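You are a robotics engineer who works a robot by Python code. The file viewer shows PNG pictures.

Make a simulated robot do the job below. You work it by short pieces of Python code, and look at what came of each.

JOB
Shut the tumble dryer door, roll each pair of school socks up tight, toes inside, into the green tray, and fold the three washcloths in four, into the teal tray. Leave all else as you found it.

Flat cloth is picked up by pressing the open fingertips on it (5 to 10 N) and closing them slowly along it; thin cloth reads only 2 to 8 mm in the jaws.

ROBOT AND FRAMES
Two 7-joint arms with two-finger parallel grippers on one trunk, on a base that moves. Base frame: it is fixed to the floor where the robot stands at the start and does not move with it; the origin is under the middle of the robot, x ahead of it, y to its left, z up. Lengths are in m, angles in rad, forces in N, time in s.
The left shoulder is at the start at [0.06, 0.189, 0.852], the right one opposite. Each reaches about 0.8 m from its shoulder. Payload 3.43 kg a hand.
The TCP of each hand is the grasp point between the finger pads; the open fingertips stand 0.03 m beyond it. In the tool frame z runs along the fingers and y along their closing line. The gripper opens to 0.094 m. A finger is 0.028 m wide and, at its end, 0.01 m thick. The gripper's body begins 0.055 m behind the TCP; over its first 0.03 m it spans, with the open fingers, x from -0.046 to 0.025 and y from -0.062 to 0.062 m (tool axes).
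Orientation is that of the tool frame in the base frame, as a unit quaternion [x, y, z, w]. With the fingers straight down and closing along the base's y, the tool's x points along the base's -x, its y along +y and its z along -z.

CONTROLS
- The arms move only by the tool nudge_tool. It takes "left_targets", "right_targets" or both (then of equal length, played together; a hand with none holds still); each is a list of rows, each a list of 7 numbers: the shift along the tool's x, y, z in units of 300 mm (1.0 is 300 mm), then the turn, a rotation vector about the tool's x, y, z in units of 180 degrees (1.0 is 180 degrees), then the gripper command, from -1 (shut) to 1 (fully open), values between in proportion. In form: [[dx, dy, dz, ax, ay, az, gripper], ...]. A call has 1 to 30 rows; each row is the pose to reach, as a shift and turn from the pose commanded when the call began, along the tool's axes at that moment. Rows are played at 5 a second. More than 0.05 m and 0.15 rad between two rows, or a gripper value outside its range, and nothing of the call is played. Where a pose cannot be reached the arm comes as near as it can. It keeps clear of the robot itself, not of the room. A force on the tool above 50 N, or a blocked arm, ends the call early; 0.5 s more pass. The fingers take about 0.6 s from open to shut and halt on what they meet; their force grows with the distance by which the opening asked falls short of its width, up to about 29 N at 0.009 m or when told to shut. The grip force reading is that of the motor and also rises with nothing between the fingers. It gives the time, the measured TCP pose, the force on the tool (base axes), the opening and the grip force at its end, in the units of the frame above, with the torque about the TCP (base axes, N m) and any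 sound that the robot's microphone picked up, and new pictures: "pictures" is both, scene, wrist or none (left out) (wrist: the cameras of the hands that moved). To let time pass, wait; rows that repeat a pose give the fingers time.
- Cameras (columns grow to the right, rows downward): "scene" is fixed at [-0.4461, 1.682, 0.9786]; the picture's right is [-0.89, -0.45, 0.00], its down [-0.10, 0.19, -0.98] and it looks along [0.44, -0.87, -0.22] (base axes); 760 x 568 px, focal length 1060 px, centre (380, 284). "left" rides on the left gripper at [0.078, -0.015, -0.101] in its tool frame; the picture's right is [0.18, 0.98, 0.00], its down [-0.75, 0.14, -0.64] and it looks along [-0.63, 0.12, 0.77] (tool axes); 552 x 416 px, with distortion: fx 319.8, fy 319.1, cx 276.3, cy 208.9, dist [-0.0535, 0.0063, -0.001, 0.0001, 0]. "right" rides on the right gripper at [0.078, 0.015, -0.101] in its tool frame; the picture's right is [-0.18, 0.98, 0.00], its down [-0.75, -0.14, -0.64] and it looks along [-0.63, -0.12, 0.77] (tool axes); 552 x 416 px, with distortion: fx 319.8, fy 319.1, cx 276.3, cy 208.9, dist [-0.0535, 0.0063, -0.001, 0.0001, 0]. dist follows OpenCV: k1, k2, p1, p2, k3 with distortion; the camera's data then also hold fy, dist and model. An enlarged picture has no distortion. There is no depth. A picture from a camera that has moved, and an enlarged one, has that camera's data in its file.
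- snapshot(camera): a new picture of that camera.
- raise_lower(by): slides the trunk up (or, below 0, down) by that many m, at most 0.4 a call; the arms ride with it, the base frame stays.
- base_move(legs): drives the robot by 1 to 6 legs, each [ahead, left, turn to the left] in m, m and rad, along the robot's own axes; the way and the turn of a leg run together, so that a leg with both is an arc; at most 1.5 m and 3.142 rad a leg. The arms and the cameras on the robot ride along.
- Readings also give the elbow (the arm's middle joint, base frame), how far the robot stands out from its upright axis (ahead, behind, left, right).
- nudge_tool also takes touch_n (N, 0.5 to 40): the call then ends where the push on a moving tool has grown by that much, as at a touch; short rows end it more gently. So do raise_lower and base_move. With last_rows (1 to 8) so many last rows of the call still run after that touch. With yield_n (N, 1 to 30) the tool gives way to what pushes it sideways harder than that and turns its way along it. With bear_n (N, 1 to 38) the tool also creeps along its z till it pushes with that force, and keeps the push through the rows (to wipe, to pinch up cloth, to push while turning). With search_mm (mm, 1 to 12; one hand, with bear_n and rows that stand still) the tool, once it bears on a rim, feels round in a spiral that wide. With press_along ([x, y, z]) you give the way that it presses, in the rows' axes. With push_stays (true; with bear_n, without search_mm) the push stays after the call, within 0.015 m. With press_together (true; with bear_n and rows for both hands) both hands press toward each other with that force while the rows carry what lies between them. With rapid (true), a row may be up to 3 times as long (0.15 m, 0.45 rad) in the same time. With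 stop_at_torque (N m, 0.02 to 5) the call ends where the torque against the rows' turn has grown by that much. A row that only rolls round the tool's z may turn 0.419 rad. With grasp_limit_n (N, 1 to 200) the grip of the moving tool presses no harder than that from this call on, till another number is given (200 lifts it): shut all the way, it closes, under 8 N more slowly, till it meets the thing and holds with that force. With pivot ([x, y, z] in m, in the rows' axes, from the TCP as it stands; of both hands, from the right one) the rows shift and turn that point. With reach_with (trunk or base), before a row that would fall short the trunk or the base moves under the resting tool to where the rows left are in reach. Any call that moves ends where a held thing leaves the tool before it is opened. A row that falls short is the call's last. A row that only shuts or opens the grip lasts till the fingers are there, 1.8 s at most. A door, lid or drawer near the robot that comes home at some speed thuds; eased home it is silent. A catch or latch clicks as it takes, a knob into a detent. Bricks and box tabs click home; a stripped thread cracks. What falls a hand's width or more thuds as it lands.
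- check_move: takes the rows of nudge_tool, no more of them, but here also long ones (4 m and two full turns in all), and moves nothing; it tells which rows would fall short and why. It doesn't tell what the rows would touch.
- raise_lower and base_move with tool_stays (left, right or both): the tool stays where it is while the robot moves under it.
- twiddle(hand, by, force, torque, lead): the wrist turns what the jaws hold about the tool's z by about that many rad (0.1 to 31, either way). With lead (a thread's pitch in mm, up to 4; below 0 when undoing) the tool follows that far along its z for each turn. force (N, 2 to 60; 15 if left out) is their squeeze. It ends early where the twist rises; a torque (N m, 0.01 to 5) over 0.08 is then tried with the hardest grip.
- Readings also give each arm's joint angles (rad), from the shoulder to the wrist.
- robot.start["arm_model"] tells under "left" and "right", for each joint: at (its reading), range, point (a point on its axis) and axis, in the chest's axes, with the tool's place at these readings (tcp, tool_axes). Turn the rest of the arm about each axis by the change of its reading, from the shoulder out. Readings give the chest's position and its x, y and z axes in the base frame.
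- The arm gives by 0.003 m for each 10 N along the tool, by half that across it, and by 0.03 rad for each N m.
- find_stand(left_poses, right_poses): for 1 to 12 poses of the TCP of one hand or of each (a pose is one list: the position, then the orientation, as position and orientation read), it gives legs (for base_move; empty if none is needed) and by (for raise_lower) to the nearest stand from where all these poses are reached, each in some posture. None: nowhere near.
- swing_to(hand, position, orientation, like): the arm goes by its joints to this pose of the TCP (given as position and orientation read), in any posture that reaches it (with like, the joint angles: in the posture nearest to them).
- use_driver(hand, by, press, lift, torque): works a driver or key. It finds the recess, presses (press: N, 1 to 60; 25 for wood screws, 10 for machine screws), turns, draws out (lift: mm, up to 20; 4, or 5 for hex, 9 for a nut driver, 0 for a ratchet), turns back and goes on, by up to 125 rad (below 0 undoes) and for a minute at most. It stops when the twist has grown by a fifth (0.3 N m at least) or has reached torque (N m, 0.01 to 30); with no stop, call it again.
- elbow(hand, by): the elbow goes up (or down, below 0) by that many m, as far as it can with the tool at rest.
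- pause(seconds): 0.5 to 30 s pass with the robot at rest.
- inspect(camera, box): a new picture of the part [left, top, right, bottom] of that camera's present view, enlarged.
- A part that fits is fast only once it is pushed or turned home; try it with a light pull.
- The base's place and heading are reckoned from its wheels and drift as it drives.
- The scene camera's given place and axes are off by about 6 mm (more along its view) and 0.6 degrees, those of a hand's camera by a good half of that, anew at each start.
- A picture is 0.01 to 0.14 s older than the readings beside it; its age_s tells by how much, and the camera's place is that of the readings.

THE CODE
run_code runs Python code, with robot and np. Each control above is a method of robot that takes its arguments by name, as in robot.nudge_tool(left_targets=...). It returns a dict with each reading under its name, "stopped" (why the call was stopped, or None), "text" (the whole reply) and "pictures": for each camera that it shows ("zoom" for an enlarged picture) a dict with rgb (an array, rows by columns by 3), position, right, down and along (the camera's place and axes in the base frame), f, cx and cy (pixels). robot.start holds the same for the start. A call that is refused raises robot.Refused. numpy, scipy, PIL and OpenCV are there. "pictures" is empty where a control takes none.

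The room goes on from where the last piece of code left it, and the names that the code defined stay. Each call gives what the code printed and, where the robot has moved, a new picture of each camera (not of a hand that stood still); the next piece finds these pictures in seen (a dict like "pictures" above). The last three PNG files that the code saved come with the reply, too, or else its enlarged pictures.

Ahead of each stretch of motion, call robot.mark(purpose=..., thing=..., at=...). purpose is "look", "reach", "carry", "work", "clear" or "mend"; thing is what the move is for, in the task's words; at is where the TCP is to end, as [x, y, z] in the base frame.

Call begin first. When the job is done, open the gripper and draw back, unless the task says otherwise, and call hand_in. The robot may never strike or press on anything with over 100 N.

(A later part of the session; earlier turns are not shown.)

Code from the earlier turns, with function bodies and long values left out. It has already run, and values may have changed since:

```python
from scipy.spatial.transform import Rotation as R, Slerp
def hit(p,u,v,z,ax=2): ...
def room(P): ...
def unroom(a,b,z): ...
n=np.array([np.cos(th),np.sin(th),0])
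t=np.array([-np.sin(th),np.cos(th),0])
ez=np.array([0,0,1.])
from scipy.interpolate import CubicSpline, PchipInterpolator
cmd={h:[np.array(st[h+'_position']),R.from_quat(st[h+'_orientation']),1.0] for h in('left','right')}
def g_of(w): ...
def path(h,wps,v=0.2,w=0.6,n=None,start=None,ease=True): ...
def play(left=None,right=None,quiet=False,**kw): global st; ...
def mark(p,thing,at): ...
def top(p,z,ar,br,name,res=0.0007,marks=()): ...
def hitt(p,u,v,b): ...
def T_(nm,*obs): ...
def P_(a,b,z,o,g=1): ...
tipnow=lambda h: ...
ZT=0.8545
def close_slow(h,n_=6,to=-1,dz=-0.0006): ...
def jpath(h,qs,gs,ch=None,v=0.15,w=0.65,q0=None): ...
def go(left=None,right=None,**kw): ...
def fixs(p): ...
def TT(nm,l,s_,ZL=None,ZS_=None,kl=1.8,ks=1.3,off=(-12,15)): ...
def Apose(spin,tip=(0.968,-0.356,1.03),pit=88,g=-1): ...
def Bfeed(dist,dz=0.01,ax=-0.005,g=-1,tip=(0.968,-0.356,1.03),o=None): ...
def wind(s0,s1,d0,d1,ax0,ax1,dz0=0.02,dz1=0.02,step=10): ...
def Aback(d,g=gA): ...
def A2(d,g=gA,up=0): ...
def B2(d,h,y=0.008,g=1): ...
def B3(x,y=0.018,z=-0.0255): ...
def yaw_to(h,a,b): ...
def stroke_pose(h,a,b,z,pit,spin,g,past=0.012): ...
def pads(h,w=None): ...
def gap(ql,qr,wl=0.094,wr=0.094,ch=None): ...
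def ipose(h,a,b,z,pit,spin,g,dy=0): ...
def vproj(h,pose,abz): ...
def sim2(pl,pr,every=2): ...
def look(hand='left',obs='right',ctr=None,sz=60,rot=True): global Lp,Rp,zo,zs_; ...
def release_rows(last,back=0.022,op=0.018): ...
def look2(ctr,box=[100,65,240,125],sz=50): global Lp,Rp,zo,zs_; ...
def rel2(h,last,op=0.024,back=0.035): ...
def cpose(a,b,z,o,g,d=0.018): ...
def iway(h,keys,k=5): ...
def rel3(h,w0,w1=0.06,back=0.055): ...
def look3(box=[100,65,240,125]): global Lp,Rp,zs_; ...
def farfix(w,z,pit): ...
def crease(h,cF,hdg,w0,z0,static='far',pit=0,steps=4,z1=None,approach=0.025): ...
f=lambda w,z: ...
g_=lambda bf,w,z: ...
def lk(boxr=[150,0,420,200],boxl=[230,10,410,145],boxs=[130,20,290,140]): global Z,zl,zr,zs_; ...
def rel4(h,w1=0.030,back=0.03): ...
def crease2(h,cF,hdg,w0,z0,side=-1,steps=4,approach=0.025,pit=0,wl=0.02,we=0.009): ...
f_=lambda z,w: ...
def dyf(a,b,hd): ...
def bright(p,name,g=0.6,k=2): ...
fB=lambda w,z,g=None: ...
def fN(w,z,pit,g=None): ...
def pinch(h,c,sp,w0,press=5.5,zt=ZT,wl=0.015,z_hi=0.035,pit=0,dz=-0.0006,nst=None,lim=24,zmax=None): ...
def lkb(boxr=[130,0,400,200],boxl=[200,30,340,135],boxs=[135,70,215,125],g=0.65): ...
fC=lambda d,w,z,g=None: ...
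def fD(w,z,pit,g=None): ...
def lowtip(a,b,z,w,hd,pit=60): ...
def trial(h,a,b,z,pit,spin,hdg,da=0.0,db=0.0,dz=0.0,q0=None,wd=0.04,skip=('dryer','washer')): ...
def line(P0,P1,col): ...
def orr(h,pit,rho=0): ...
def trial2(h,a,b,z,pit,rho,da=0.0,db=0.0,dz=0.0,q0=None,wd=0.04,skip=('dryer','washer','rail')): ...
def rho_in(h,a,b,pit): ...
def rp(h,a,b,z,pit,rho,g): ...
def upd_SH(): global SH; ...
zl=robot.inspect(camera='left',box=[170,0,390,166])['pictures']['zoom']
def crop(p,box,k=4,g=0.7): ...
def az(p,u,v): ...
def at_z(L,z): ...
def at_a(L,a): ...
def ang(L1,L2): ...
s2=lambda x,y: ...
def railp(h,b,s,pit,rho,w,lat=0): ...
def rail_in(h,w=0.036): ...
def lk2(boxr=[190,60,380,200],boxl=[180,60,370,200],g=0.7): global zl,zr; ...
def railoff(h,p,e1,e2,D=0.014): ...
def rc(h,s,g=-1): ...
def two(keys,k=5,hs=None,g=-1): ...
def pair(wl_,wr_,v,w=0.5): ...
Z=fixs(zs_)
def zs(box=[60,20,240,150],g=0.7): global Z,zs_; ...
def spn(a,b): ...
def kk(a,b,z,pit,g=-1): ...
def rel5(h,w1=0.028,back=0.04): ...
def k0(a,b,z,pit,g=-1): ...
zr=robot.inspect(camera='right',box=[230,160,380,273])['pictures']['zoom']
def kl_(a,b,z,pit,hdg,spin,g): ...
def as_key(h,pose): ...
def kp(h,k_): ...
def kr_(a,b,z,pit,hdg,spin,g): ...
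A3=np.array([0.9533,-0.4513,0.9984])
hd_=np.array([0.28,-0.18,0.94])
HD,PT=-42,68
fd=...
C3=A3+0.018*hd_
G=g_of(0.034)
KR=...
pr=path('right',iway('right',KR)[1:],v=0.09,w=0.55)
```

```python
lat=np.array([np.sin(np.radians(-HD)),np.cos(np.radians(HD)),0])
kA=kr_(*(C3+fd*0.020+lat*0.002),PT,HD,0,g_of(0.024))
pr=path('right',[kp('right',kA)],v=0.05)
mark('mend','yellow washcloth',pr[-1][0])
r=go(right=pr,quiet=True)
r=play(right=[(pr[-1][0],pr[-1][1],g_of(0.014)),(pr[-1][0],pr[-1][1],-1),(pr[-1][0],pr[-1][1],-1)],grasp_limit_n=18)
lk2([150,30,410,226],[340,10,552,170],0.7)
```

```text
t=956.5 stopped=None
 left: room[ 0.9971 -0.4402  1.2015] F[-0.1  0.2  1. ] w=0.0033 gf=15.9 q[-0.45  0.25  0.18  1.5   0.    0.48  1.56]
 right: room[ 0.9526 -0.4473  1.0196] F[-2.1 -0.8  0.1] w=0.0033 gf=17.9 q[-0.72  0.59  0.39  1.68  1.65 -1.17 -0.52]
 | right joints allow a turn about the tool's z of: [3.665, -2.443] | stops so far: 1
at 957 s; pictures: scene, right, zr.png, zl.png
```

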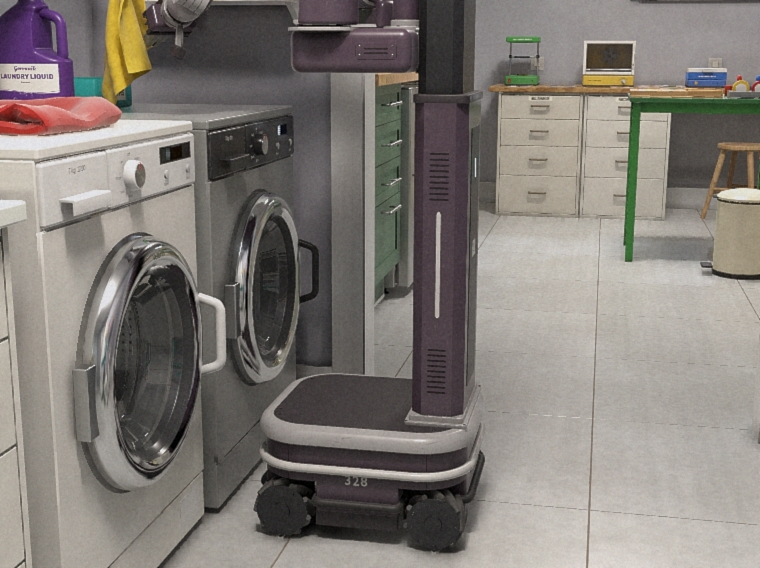

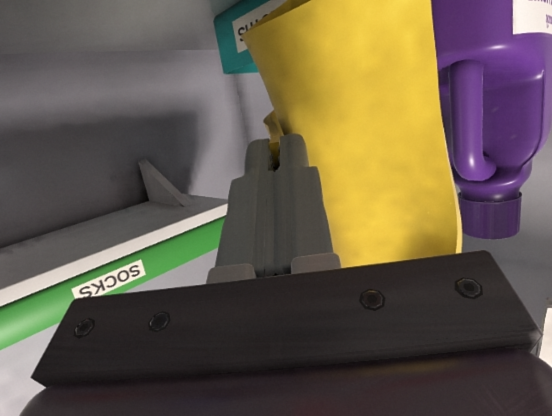

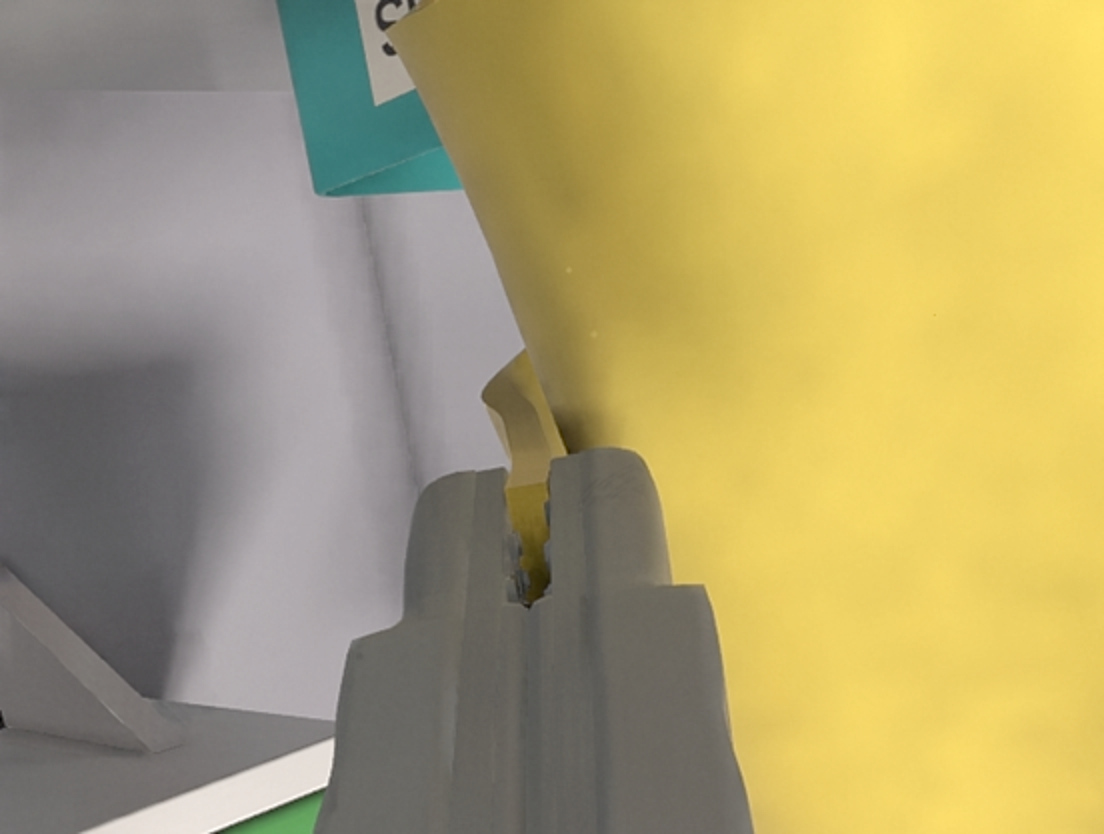

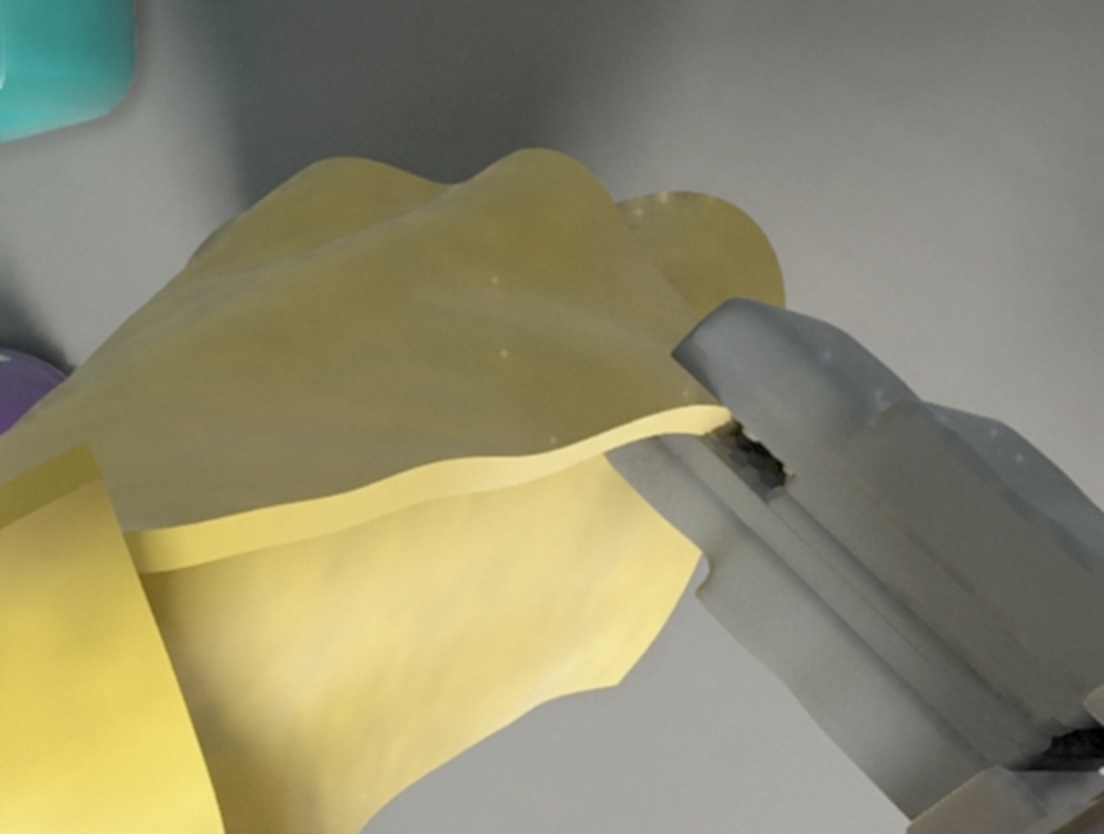

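```python
kl=as_key('left',cmd['left']);kr=as_key('right',cmd['right']);print(np.round(kl,2),np.round(kr,2))
KL=[kl,kl_(0.99,-0.44,1.178,40,-20,68,-1),kl_(0.95,-0.425,1.165,36,-12,38,-1),kl_(0.905,-0.413,1.145,32,-4,12,-1),kl_(0.875,-0.41,1.13,30,0,0,-1)]
KR=[kr,kr_(0.965,-0.515,1.025,64,-27,22,-1),kr_(0.945,-0.555,1.055,58,-12,48,-1),kr_(0.905,-0.578,1.095,50,-2,74,-1),kr_(0.875,-0.586,1.128,44,0,90,-1)]
wl_=iway('left',KL)[1:];wr_=iway('right',KR)[1:]
def pair2(wl_,wr_,N):
    """both hands pass their waypoints at the same moments"""
    out=[]
    for h,W in(('left',wl_),('right',wr_)):
        W=[tuple(cmd[h])]+list(W);T=np.linspace(0,1,len(W));fp=PchipInterpolator(T,np.array([x[0] for x in W]));fr=Slerp(T,R.concatenate([x[1] for x in W]))
        u=np.arange(1,N+1)/N;u=np.clip(u-0.3*np.sin(2*np.pi*u)/(2*np.pi),0,1)
        out.append([(fp(x),fr(x),float(np.interp(x,T,[w[2] for w in W]))) for x in u])
    return out
tipp=lambda x:x[0]+x[1].apply([0,0,0.03])
pl,pr=pair2(wl_,wr_,22);sim2(pl,pr,2)
print([round(float(np.linalg.norm(tipp(a)-tipp(b))),3) for a,b in zip(pl,pr)])
print(max((pr[i][1].inv()*pr[i+1][1]).magnitude() for i in range(len(pr)-1)),max((pl[i][1].inv()*pl[i+1][1]).magnitude() for i in range(len(pl)-1)))
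```

```text
[ 1.01 -0.45  1.18 42.   90.   -1.   -0.1 ] [  0.97  -0.47   1.01  68.    -0.    -1.   -56.37]
0 [-0.46  0.25  0.17  1.5  -0.02  0.49  1.56] 0.0 [-0.7   0.57  0.4   1.71  1.6  -1.15 -0.54] 0.0 (0.046, 'fore', 'fore') {} {}
2 [-0.47  0.23  0.18  1.52 -0.07  0.49  1.54] 0.0 [-0.66  0.49  0.43  1.81  1.49 -1.09 -0.59] 0.0 (0.045, 'fore', 'fore') {} {}
4 [-0.48  0.2   0.18  1.55 -0.14  0.5   1.5 ] 0.0 [-0.61  0.4   0.45  1.93  1.34 -1.02 -0.67] 0.0 (0.048, 'fore', 'fore') {} {}
6 [-0.5   0.18  0.18  1.58 -0.21  0.53  1.45] 0.0 [-0.53  0.3   0.46  2.05  1.16 -0.94 -0.78] 0.0 (0.056, 'fore', 'fore') {} {}
8 [-0.53  0.14  0.19  1.62 -0.3   0.56  1.37] 0.0 [-0.42  0.18  0.45  2.17  0.93 -0.83 -0.93] 0.0 (0.042, 'cam', 'fore') {} {}
10 [-0.56  0.1   0.2   1.68 -0.37  0.6   1.26] 0.0 [-0.28  0.06  0.41  2.28  0.69 -0.68 -1.13] 0.0 (0.035, 'cam', 'fore') {} {}
12 [-0.6   0.07  0.21  1.73 -0.43  0.64  1.17] 0.0 [-0.16 -0.05  0.34  2.36  0.48 -0.48 -1.33] 0.0 (0.046, 'cam', 'wrist') {} {}
14 [-0.63  0.04  0.21  1.78 -0.47  0.67  1.1 ] 0.0 [-0.07 -0.14  0.27  2.4   0.31 -0.28 -1.48] 0.0 (0.067, 'fing', 'body') {} {}
16 [-0.66  0.02  0.22  1.81 -0.49  0.69  1.06] 0.0 [-0.02 -0.19  0.21  2.42  0.24 -0.14 -1.59] 0.0 (0.064, 'fing', 'body') {} {}
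18 [-0.67  0.01  0.23  1.84 -0.5   0.7   1.04] 0.0 [ 0.   -0.23  0.18  2.42  0.18 -0.03 -1.65] 0.0 (0.065, 'fing', 'body') {} {}
20 [-0.69 -0.    0.23  1.86 -0.51  0.7   1.03] 0.0 [ 0.01 -0.26  0.16  2.41  0.14  0.06 -1.7 ] 0.0 (0.066, 'body', 'body') {} {}
21 [-0.7  -0.01  0.23  1.86 -0.52  0.7   1.03] 0.0 [ 0.02 -0.27  0.14  2.41  0.12  0.1  -1.7 ] 0.0 (0.065, 'body', 'body') {} {}
[0.177, 0.176, 0.175, 0.174, 0.173, 0.172, 0.172, 0.171, 0.171, 0.17, 0.17, 0.17, 0.171, 0.172, 0.172, 0.173, 0.173, 0.174, 0.175, 0.175, 0.176, 0.176]
0.1494669907222536 0.10364253792586879
at 957 s; pictures: none, as the robot has not moved
```

```python
KR=[kr,kr_(0.965,-0.515,1.025,65,-27,22,-1),kr_(0.945,-0.557,1.055,61,-11,48,-1),kr_(0.905,-0.58,1.095,56,-1,74,-1),kr_(0.875,-0.586,1.128,53,-0.3,90,-1)]
pl,pr=pair2(wl_,iway('right',KR)[1:],24)
mark('mend','yellow washcloth',pr[-1][0])
r=go(left=pl,right=pr);print(tipnow('left'),tipnow('right'))
zs([120,0,280,130])
```

```text
t=962.3 stopped=None
 left: room[ 0.8592 -0.4091  1.1552] F[0.  0.2 1.3] w=0.003 gf=15.1 q[-0.69 -0.02  0.25  1.87 -0.52  0.7   1.04]
 right: room[ 0.8519 -0.5876  1.1466] F[-2.  -0.1 -1.3] w=0.003 gf=17.8 q[ 0.02 -0.33  0.22  2.5  -0.1  -0.16 -1.48]
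 | left joints allow a turn about the tool's z of: [4.014, -1.92] | right joints allow a turn about the tool's z of: [4.538, -1.571] | stops so far: 1
[ 0.8743 -0.4092  1.1293] [ 0.8759 -0.5875  1.1285]
at 964 s; pictures: scene, right, left, z.png
```

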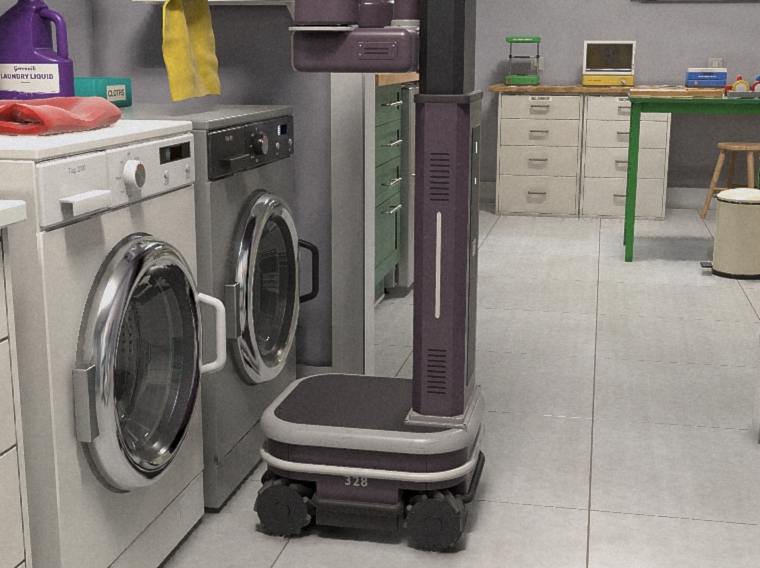

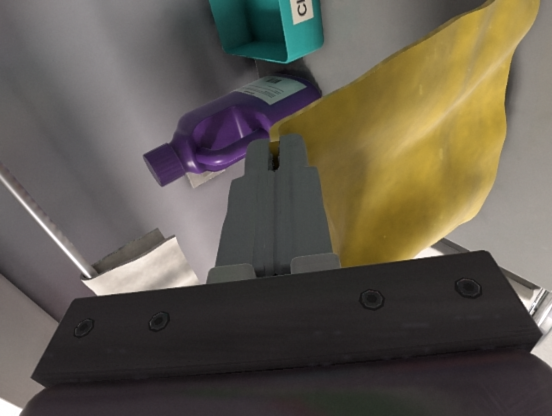

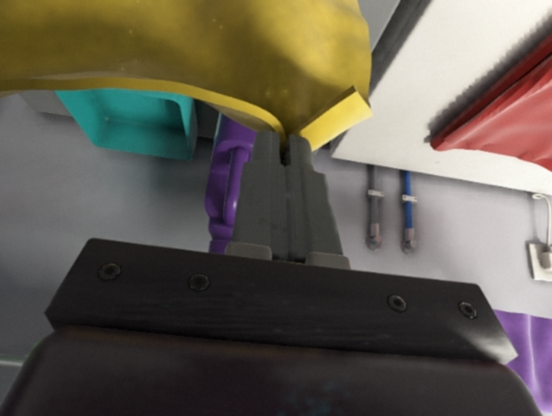

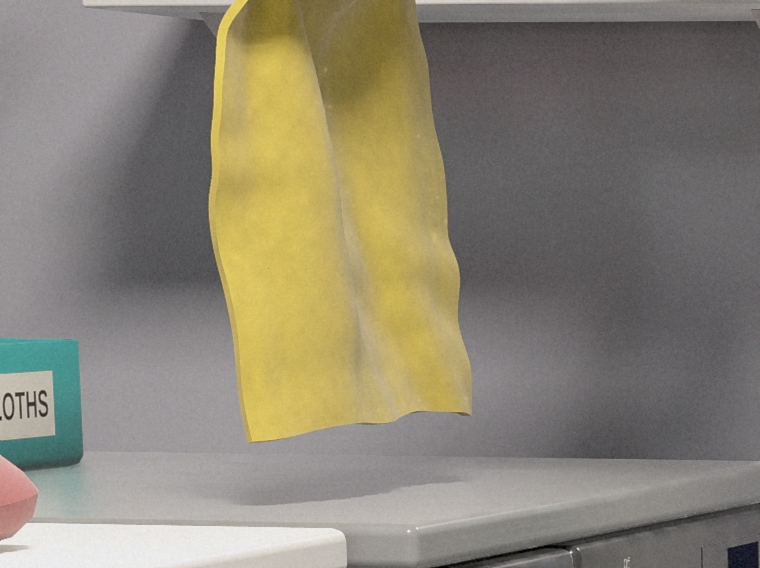

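```python
for nm,u_,v_,b_ in(('L',248,442,-0.37),('mid',370,423,-0.49),('R',471,415,-0.615)):
    print(nm,np.round(room(hitt(Z,u_,v_,b_)),3))
print('R cam corner', np.round(room(hit(seen['right'],476,216,0.89)),3))
```

```text
L [ 0.889 -0.37   0.886]
mid [ 0.873 -0.49   0.89 ]
R [ 0.865 -0.615  0.89 ]
R cam corner [ 0.867 -0.389  0.89 ]
at 964 s; pictures: none, as the robot has not moved
```

```python
def KK(keys):
    KL=[as_key('left',cmd['left'])]+[kl_(a,-0.41,z,pl_,0,0,-1) for a,z,pl_,pr_ in keys]
    KR=[as_key('right',cmd['right'])]+[kr_(a,-0.587,z,pr_,0,90,-1) for a,z,pl_,pr_ in keys]
    return iway('left',KL)[1:],iway('right',KR)[1:]
wl_,wr_=KK([(0.878,1.098,30,53),(0.908,1.08,30,53),(0.948,1.045,30,53),(0.985,1.008,30,52),(1.015,0.978,30,50)])
pl,pr=pair2(wl_,wr_,16);sim2(pl,pr,3)
mark('work','yellow washcloth',pr[-1][0])
r=go(left=pl,right=pr);print(tipnow('left'),tipnow('right'))
zs([90,30,250,150])
```

```text
0 [-0.69 -0.01  0.26  1.87 -0.53  0.68  1.05] 0.0 [ 0.01 -0.31  0.24  2.5  -0.03 -0.21 -1.55] 0.0 (0.065, 'body', 'body') {} {}
3 [-0.68  0.01  0.3   1.88 -0.58  0.61  1.11] 0.0 [ 0.02 -0.26  0.3   2.51 -0.04 -0.32 -1.54] 0.0 (0.065, 'body', 'body') {} {}
6 [-0.62  0.11  0.31  1.81 -0.59  0.55  1.07] 0.0 [ 0.02 -0.12  0.34  2.4  -0.03 -0.4  -1.55] 0.0 (0.065, 'body', 'body') {} {}
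9 [-0.55  0.28  0.34  1.68 -0.63  0.46  1.07] 0.0 [ 0.01  0.1   0.41  2.23 -0.02 -0.52 -1.56] 0.0 (0.065, 'body', 'body') {} {}
12 [-0.51  0.43  0.34  1.57 -0.65  0.41  1.06] 0.0 [ 0.01  0.27  0.43  2.08 -0.02 -0.53 -1.56] 0.0 (0.066, 'body', 'body') {} {}
15 [-0.49  0.52  0.34  1.5  -0.65  0.39  1.04] 0.0 [ 0.01  0.36  0.42  1.99 -0.01 -0.5  -1.56] 0.0 (0.066, 'body', 'body') {} {}
t=968.3 stopped=None
 left: room[ 1.0001 -0.4097  1.0035] F[-0.2  0.   1.2] w=0.003 gf=15.8 q[-0.49  0.49  0.36  1.5  -0.68  0.38  1.07]
 right: room[ 0.9929 -0.5876  0.996 ] F[-1.8 -0.3 -0.5] w=0.003 gf=17.4 q[ 0.02  0.35  0.44  1.98 -0.04 -0.49 -1.55]
 | left joints allow a turn about the tool's z of: [4.014, -2.094] | right joints allow a turn about the tool's z of: [4.538, -1.396] | stops so far: 1
[ 1.0152 -0.4098  0.9776] [ 1.0158 -0.5874  0.9766]
at 968 s; pictures: scene, right, left, z.png
```

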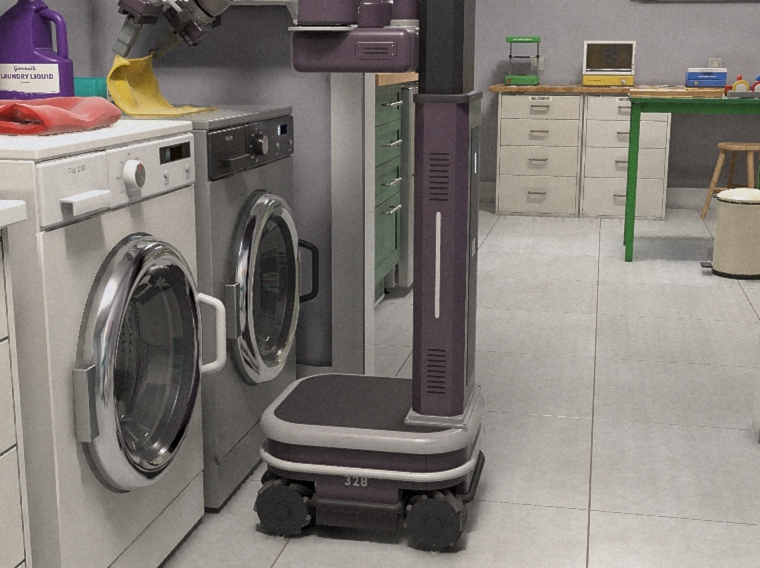

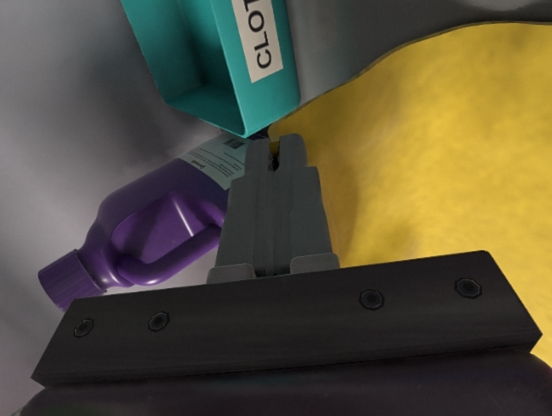

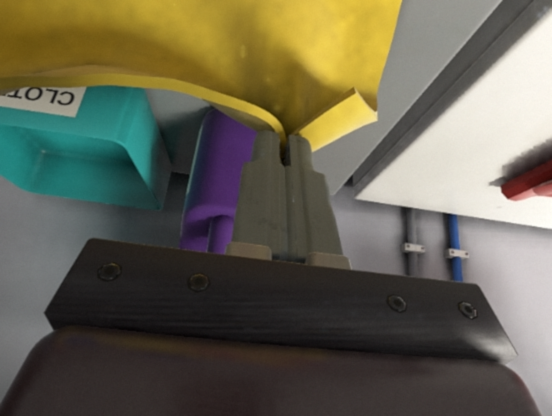

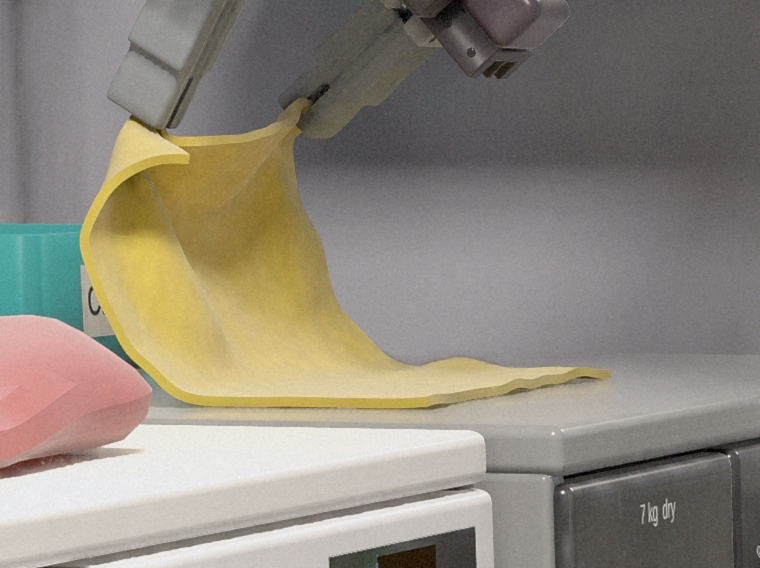

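```python
bl=room(hit(seen['left'],401,2,ZT+0.004));br=room(hit(seen['right'],550,22,ZT+0.004));br2=room(hit(seen['right'],480,23,ZT+0.004));print(bl,br,br2)
print('L',room(hitt(Z,430,400,bl[1])),'R',room(hitt(Z,610,372,br[1])),'mid',room(hitt(Z,520,385,(bl[1]+br[1])/2)))
T_('C',(seen['left'],378,120),(Z,188,155));T_('C2',(seen['left'],357,90),(Z,188,160))
print('tips seen by scene',room(hitt(Z,140,118,-0.41)),room(hitt(Z,296,128,-0.587)))
```

```text
[ 1.0074 -0.344   0.8585] [ 0.951  -0.6182  0.8585] [ 0.9815 -0.6165  0.8585]
L [ 0.8555 -0.344   0.86  ] R [ 0.8725 -0.6182  0.8589] mid [ 0.8665 -0.4811  0.8595]
C [ 0.98   -0.3756  0.9678] [0.0044 0.0044]
C2 [ 0.9805 -0.3842  0.9613] [0.0009 0.0009]
tips seen by scene [ 1.015  -0.41    0.9803] [ 1.0169 -0.587   0.9756]
at 968 s; pictures: none, as the robot has not moved
```

```python
KL=[as_key('left',cmd['left'])];KR=[as_key('right',cmd['right'])]
for i,(a,z) in enumerate([(0.975,0.972),(0.93,0.948),(0.896,0.914),(0.88,0.889),(0.877,0.873)]):
    f_=min(1,(i+1)/3)
    KL.append(kl_(a-0.007*f_,-0.41-0.004*f_,z,30,0,0,-1));KR.append(kr_(a+0.008*f_,-0.587-0.011*f_,z,50,0,90,-1))
pl,pr=pair2(iway('left',KL)[1:],iway('right',KR)[1:],16);sim2(pl,pr,3)
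mark('work','yellow washcloth',pr[-1][0])
r=go(left=pl,right=pr);print(tipnow('left'),tipnow('right'))
zs([120,60,260,150])
```

```text
0 [-0.5   0.48  0.38  1.52 -0.69  0.38  1.09] 0.0 [ 0.01  0.33  0.45  2.   -0.02 -0.51 -1.56] 0.0 (0.067, 'body', 'body') {} {}
3 [-0.54  0.36  0.49  1.59 -0.83  0.35  1.28] 0.0 [ 0.03  0.27  0.5   2.1  -0.03 -0.6  -1.56] 0.0 (0.069, 'body', 'body') {} {}
6 [-0.62  0.19  0.75  1.61 -1.1   0.33  1.63] 0.0 [ 0.05  0.26  0.6   2.2  -0.05 -0.79 -1.57] 0.0 (0.071, 'body', 'body') {} {}
9 [-0.69  0.06  1.05  1.53 -1.32  0.33  1.93] 0.0 [ 0.07  0.33  0.73  2.21 -0.06 -1.   -1.58] 0.0 (0.072, 'body', 'body') {} {}
12 [-0.71  0.03  1.19  1.45 -1.41  0.34  2.03] 0.0 [ 0.07  0.39  0.79  2.18 -0.06 -1.09 -1.59] 0.0 (0.072, 'body', 'body') {} {}
15 [-0.71  0.04  1.24  1.41 -1.44  0.34  2.07] 0.0 [ 0.07  0.43  0.81  2.15 -0.06 -1.12 -1.59] 0.0 (0.072, 'body', 'body') {} {}
t=971.9 stopped=None
 left: room[ 0.8554 -0.4141  0.8983] F[ 0.6 -1.6  1.6] w=0.003 gf=15.5 q[-0.71  0.03  1.25  1.41 -1.44  0.34  2.08]
 right: room[ 0.8624 -0.5981  0.8919] F[-2.7  1.8 -0.6] w=0.003 gf=17.8 q[ 0.08  0.45  0.78  2.17 -0.08 -1.13 -1.59]
 | left joints allow a turn about the tool's z of: [5.934, -1.396] | right joints allow a turn about the tool's z of: [4.538, -1.396] | stops so far: 1
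[ 0.8704 -0.4141  0.8723] [ 0.8854 -0.5978  0.8725]
at 972 s; pictures: scene, right, left, z.png
```

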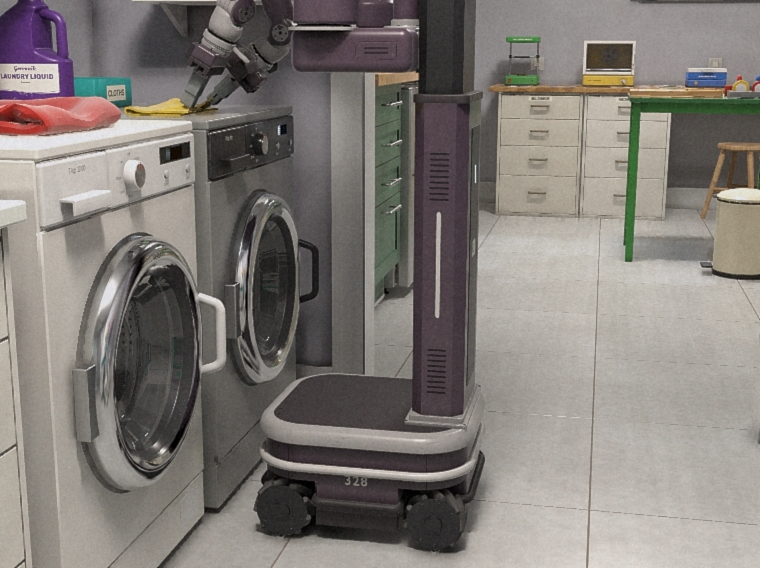

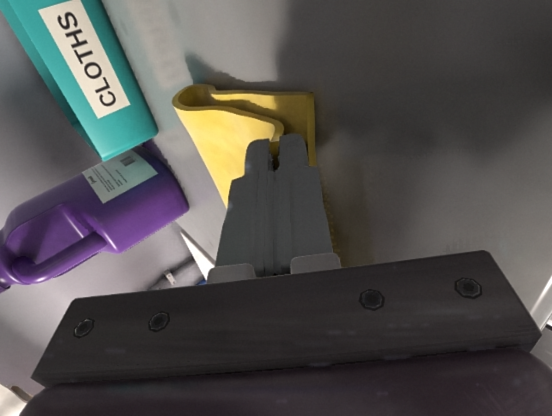

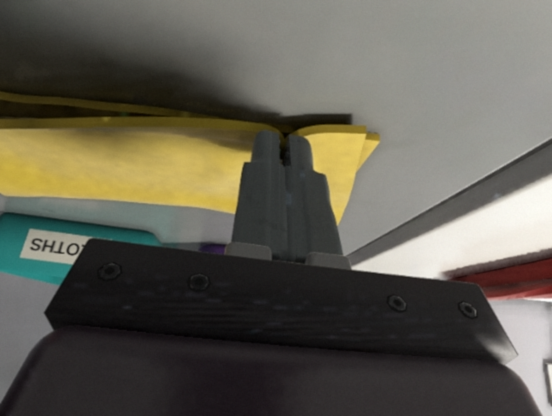

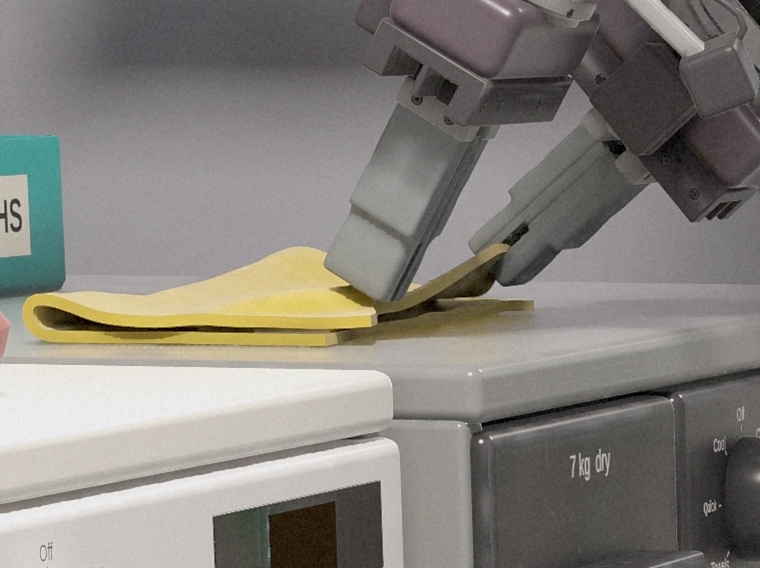

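```python
T_('C top',(seen['left'],367,130),(Z,375,316));T_('D bottom',(seen['left'],380,136),(Z,337,335));T_('B bottom',(seen['right'],314,93),(Z,534,302))
print('fold L',room(hitt(Z,24,318,-0.35)),'fold R',room(hit(seen['right'],172,103,0.875)))
```

```text
C top [ 0.8493 -0.378   0.8648] [0.0011 0.0011]
D bottom [ 0.8605 -0.3663  0.8582] [0.0009 0.0009]
B bottom [ 0.8735 -0.6239  0.8574] [0.0024 0.0024]
fold L [ 0.982  -0.35    0.8651] fold R [ 0.9901 -0.6056  0.875 ]
at 972 s; pictures: none, as the robot has not moved
```

```python
pL=kp('left',kl_(0.878,-0.414,0.871,30,0,0,-1));pR=kp('right',kr_(0.883,-0.5975,0.8725,50,0,90,-1))
mark('work','yellow washcloth',pR[0])
r=play(left=[pL]*2,right=[pR]*2,quiet=True)
pr=rel4('right',0.022,0.028)
pl=[(pL[0]+t*(w-0.003)/2*0.8,pL[1],g_of(w)) for w in(0.014,0.022,0.03)];pl.append(pl[-1])
pl+=path('left',[(pl[-1][0]+ez*0.012-n*0.004,pL[1],pl[-1][2]),(pl[-1][0]+ez*0.04-n*0.008+t*0.004,pL[1],pl[-1][2])],n=len(pr)-4,start=pl[-1])
mark('clear','yellow washcloth',pr[-1][0])
r=go(left=pl,right=pr,grasp_limit_n=200,quiet=True)
kl=as_key('left',cmd['left']);kr=as_key('right',cmd['right']);print(np.round(kl,2),np.round(kr,2))
Gw=g_of(0.05)
el=as_key('left',rp('left',1.07,-0.18,1.208,42,rho_in('left',1.07,-0.18,42),Gw))
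KL=[kl,kl_(0.90,-0.36,0.98,28,-4,-22,-0.2),kl_(0.97,-0.26,1.09,33,-2,-60,Gw),el]
KR=[kr,[0.862,-0.59,0.935,38,75,-0.2,0],[0.878,-0.555,0.965,20,45,0.1,0],[0.895,-0.51,0.968,6,10,0.25,0],[0.905,-0.485,0.955,0,-yaw_to('right',0.905,-0.485)+2,g_of(0.06),0]]
pl=path('left',iway('left',KL)[1:],v=0.2,w=0.65);pr=path('right',iway('right',KR)[1:],v=0.2,w=0.6);print(len(pl),len(pr));sim2(pl,pr,2)
```

```text
[ 0.87 -0.4   0.91 30.    0.   -0.36 28.39] [ 0.86 -0.6   0.9  50.   90.   -0.53  2.33]
15 18
0 [-0.65 -0.01  1.01  1.64 -1.32  0.3   1.82] 0.0 [ 0.06  0.28  0.71  2.36 -0.04 -1.04 -1.54] 0.0 (0.093, 'body', 'body') {} {}
2 [-0.57  0.06  0.75  1.81 -1.26  0.25  1.51] 0.0 [ 0.03  0.22  0.59  2.4  -0.01 -0.8  -1.41] 0.0 (0.106, 'body', 'body') {} {}
4 [-0.47  0.2   0.35  2.04 -1.11  0.2   1.04] 0.0 [ 0.01  0.18  0.46  2.39  0.   -0.51 -1.25] 0.0 (0.128, 'fing', 'body') {} {}
6 [-0.33  0.33 -0.07  2.22 -0.7   0.2   0.23] 0.0 [-0.03  0.17  0.33  2.33  0.01 -0.18 -1.04] 0.0 (0.151, 'body', 'body') {} {}
8 [-0.18  0.33 -0.19  2.18 -0.27  0.28 -0.61] 0.0 [-0.08  0.24  0.21  2.23 -0.01  0.11 -0.77] 0.0 (0.175, 'body', 'body') {} {}
10 [-0.07  0.36 -0.26  2.02 -0.09  0.39 -1.13] 0.0 [-0.13  0.32  0.15  2.11 -0.    0.33 -0.5 ] 0.0 (0.205, 'body', 'body') {} {}
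12 [ 0.    0.42 -0.3   1.86 -0.02  0.48 -1.43] 0.0 [-0.18  0.4   0.11  2.   -0.    0.5  -0.25] 0.0 (0.231, 'body', 'body') {'rail': (0.047, 'fing')} {}
14 [ 0.05  0.49 -0.34  1.7   0.    0.56 -1.61] 0.0 [-0.21  0.47  0.09  1.91 -0.    0.61 -0.04] 0.0 (0.24, 'up2', 'up2') {'rail': (0.018, 'fing'), 'bar': (0.049, 'fing')} {}
16 [ 0.05  0.49 -0.34  1.7   0.    0.56 -1.61] 0.0 [-0.23  0.53  0.07  1.84 -0.    0.68  0.13] 0.0 (0.23, 'body', 'wrist') {'rail': (0.018, 'fing'), 'bar': (0.049, 'fing')} {}
17 [ 0.05  0.49 -0.34  1.7   0.    0.56 -1.61] 0.0 [-0.24  0.56  0.07  1.81 -0.    0.7   0.21] 0.0 (0.225, 'body', 'wrist') {'rail': (0.018, 'fing'), 'bar': (0.049, 'fing')} {}
at 975 s; pictures: scene, right, left
```

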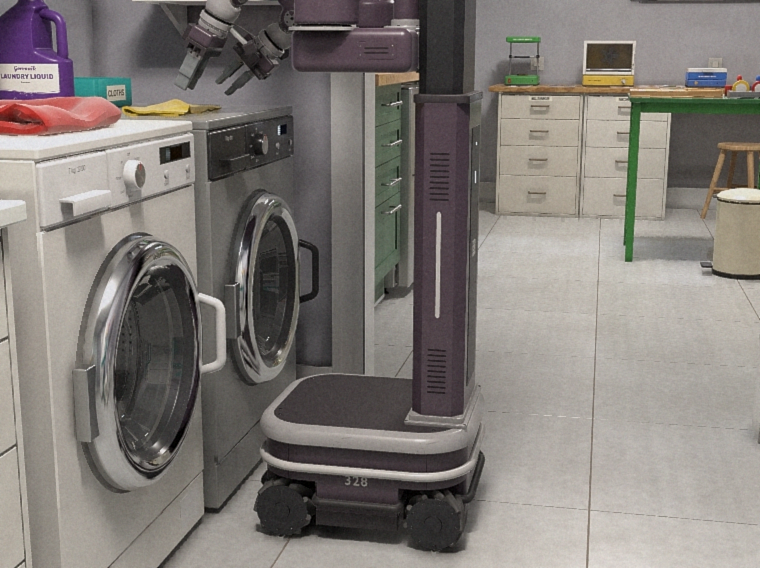

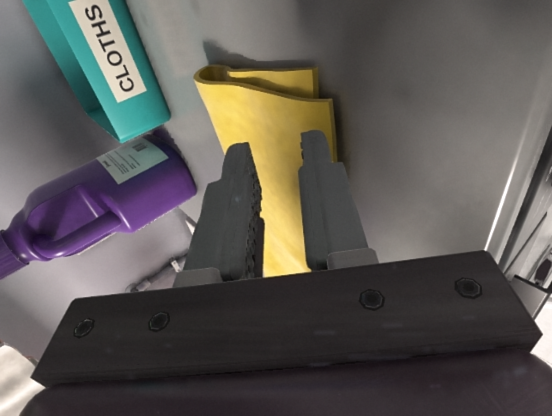

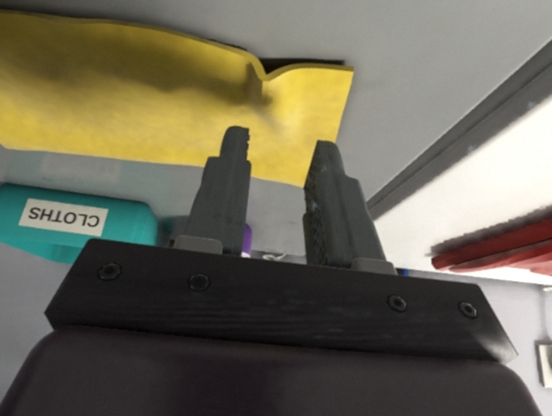

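```python
mark('reach','yellow washcloth',pr[-1][0])
r=go(left=pl,right=pr);print(tipnow('left'),tipnow('right'))
p=robot.snapshot(camera='right')['pictures']['right'];top(p,ZT+0.007,(0.80,1.06),(-0.68,-0.30),'t.png',0.0004)
zs([110,80,240,135])
```

```text
t=980.1 stopped=None
 left: room[ 1.0501 -0.1806  1.2297] F[-0.1  0.   1.6] w=0.0501 gf=0.2 q[ 0.04  0.43 -0.24  1.66 -0.01  0.55 -1.59]
 right: room[ 0.905  -0.4858  0.985 ] F[-0.5  0.   0.4] w=0.0591 gf=0.0 q[-0.24  0.65 -0.13  1.93  0.    0.69  0.2 ]
 | left joints allow a turn about the tool's z of: [1.396, -4.538] | right joints allow a turn about the tool's z of: [2.793, -3.142] | stops so far: 1
[ 1.0701 -0.1795  1.2074] [ 0.9047 -0.4858  0.955 ]
at 980 s; pictures: scene, right, left, t.png, z.png
```

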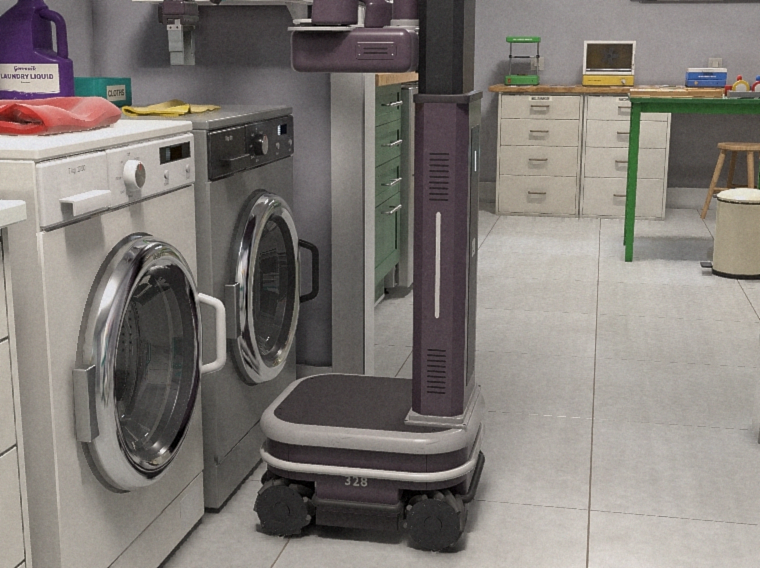

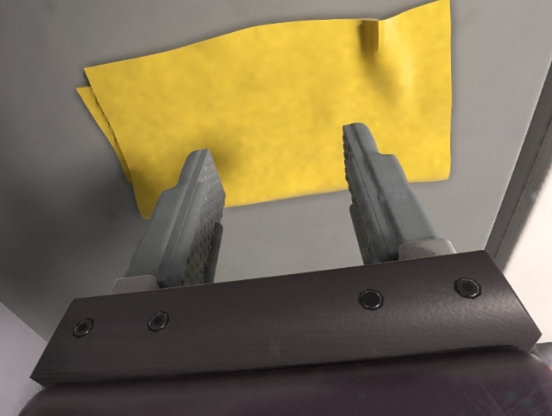

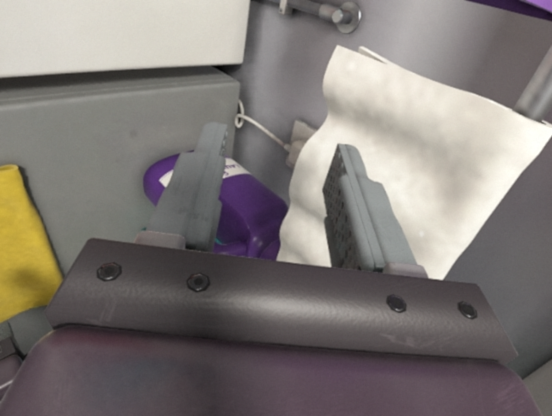

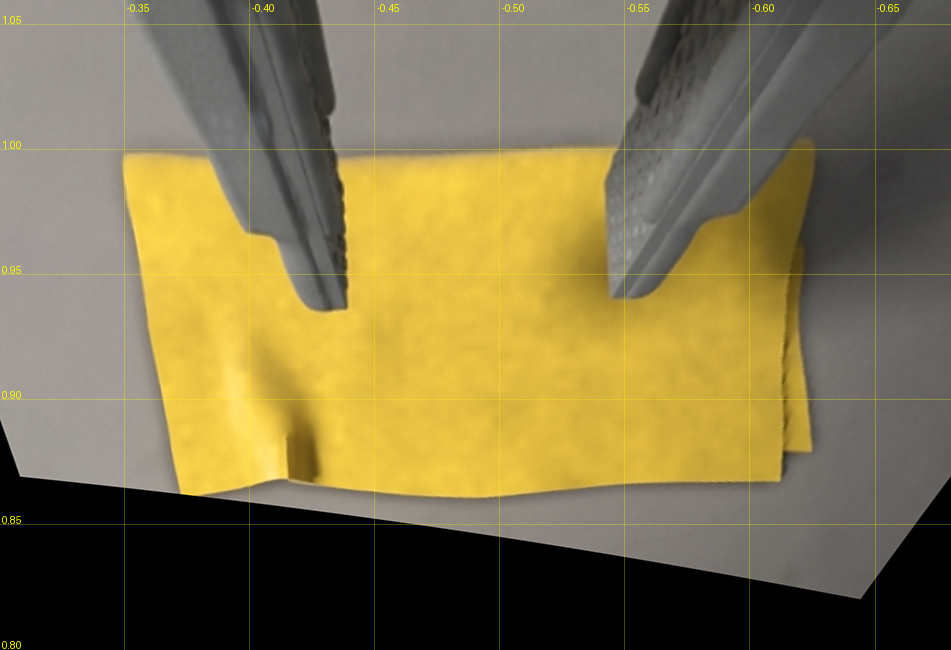

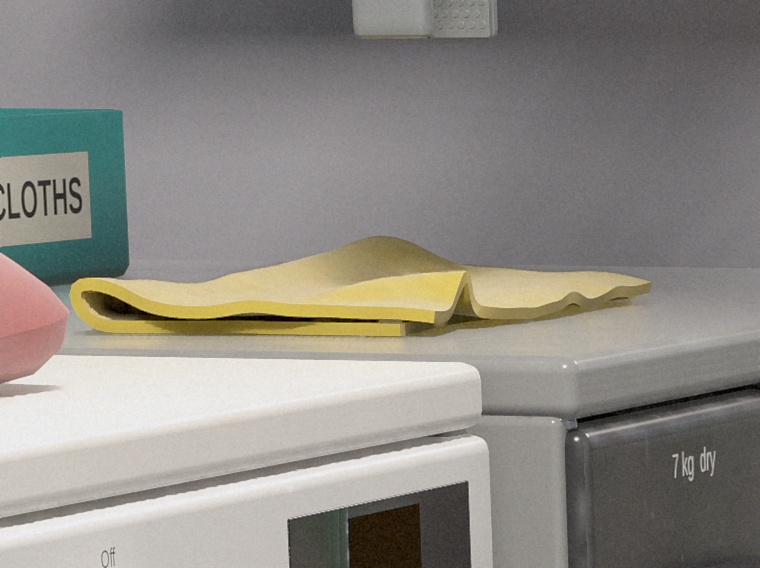

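```python
cY=(0.921,-0.481);sp=-yaw_to('right',*cY)+1
mark('reach','yellow washcloth',unroom(*cY,ZT+0.035))
r=pinch('right',cY,sp,0.056,press=5.5,zt=ZT+0.002,wl=0.022,lim=24,zmax=ZT+0.014)
if r['right_width']>0.009:
    pr=path('right',[ipose('right',*cY,0.90,0,sp,-1),ipose('right',cY[0]+0.005,cY[1],0.995,0,sp,-1)],v=0.08)
    mark('work','yellow washcloth',pr[-1][0])
    r=go(right=pr);print(tipnow('right'))
zs([120,20,250,125])
zr=robot.inspect(camera='right',box=[130,0,430,226])['pictures']['zoom'];bright(zr,'zr.png',0.7,2)
```

```text
touch [ 0.9208 -0.4813  0.86  ] [0.0, -0.4, 3.4] True
t=987.0 stopped=None
 left: room[ 1.0499 -0.1804  1.2296] F[-0.1  0.   1.7] w=0.0501 gf=0.0 q[ 0.04  0.43 -0.24  1.66 -0.01  0.55 -1.59]
 right: room[ 0.9206 -0.4814  0.8901] F[-0.8  0.6  3.7] w=0.0108 gf=20.4 q[-0.24  0.87 -0.04  1.82  0.    0.51  0.22]
 | right joints allow a turn about the tool's z of: [2.793, -3.142] | stops so far: 1
t=989.3 stopped=None
 left: room[ 1.0501 -0.1807  1.2296] F[-0.1  0.   1.7] w=0.0501 gf=0.1 q[ 0.04  0.43 -0.24  1.66 -0.01  0.55 -1.59]
 right: room[ 0.9266 -0.4811  1.0239] F[-0.4  0.1  0. ] w=0.0105 gf=19.3 q[-0.24  0.64 -0.14  1.8   0.    0.85  0.23]
 | right joints allow a turn about the tool's z of: [2.793, -3.142] | stops so far: 1
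[ 0.9264 -0.481   0.9939]
at 991 s; pictures: scene, right, z.png, zr.png
```

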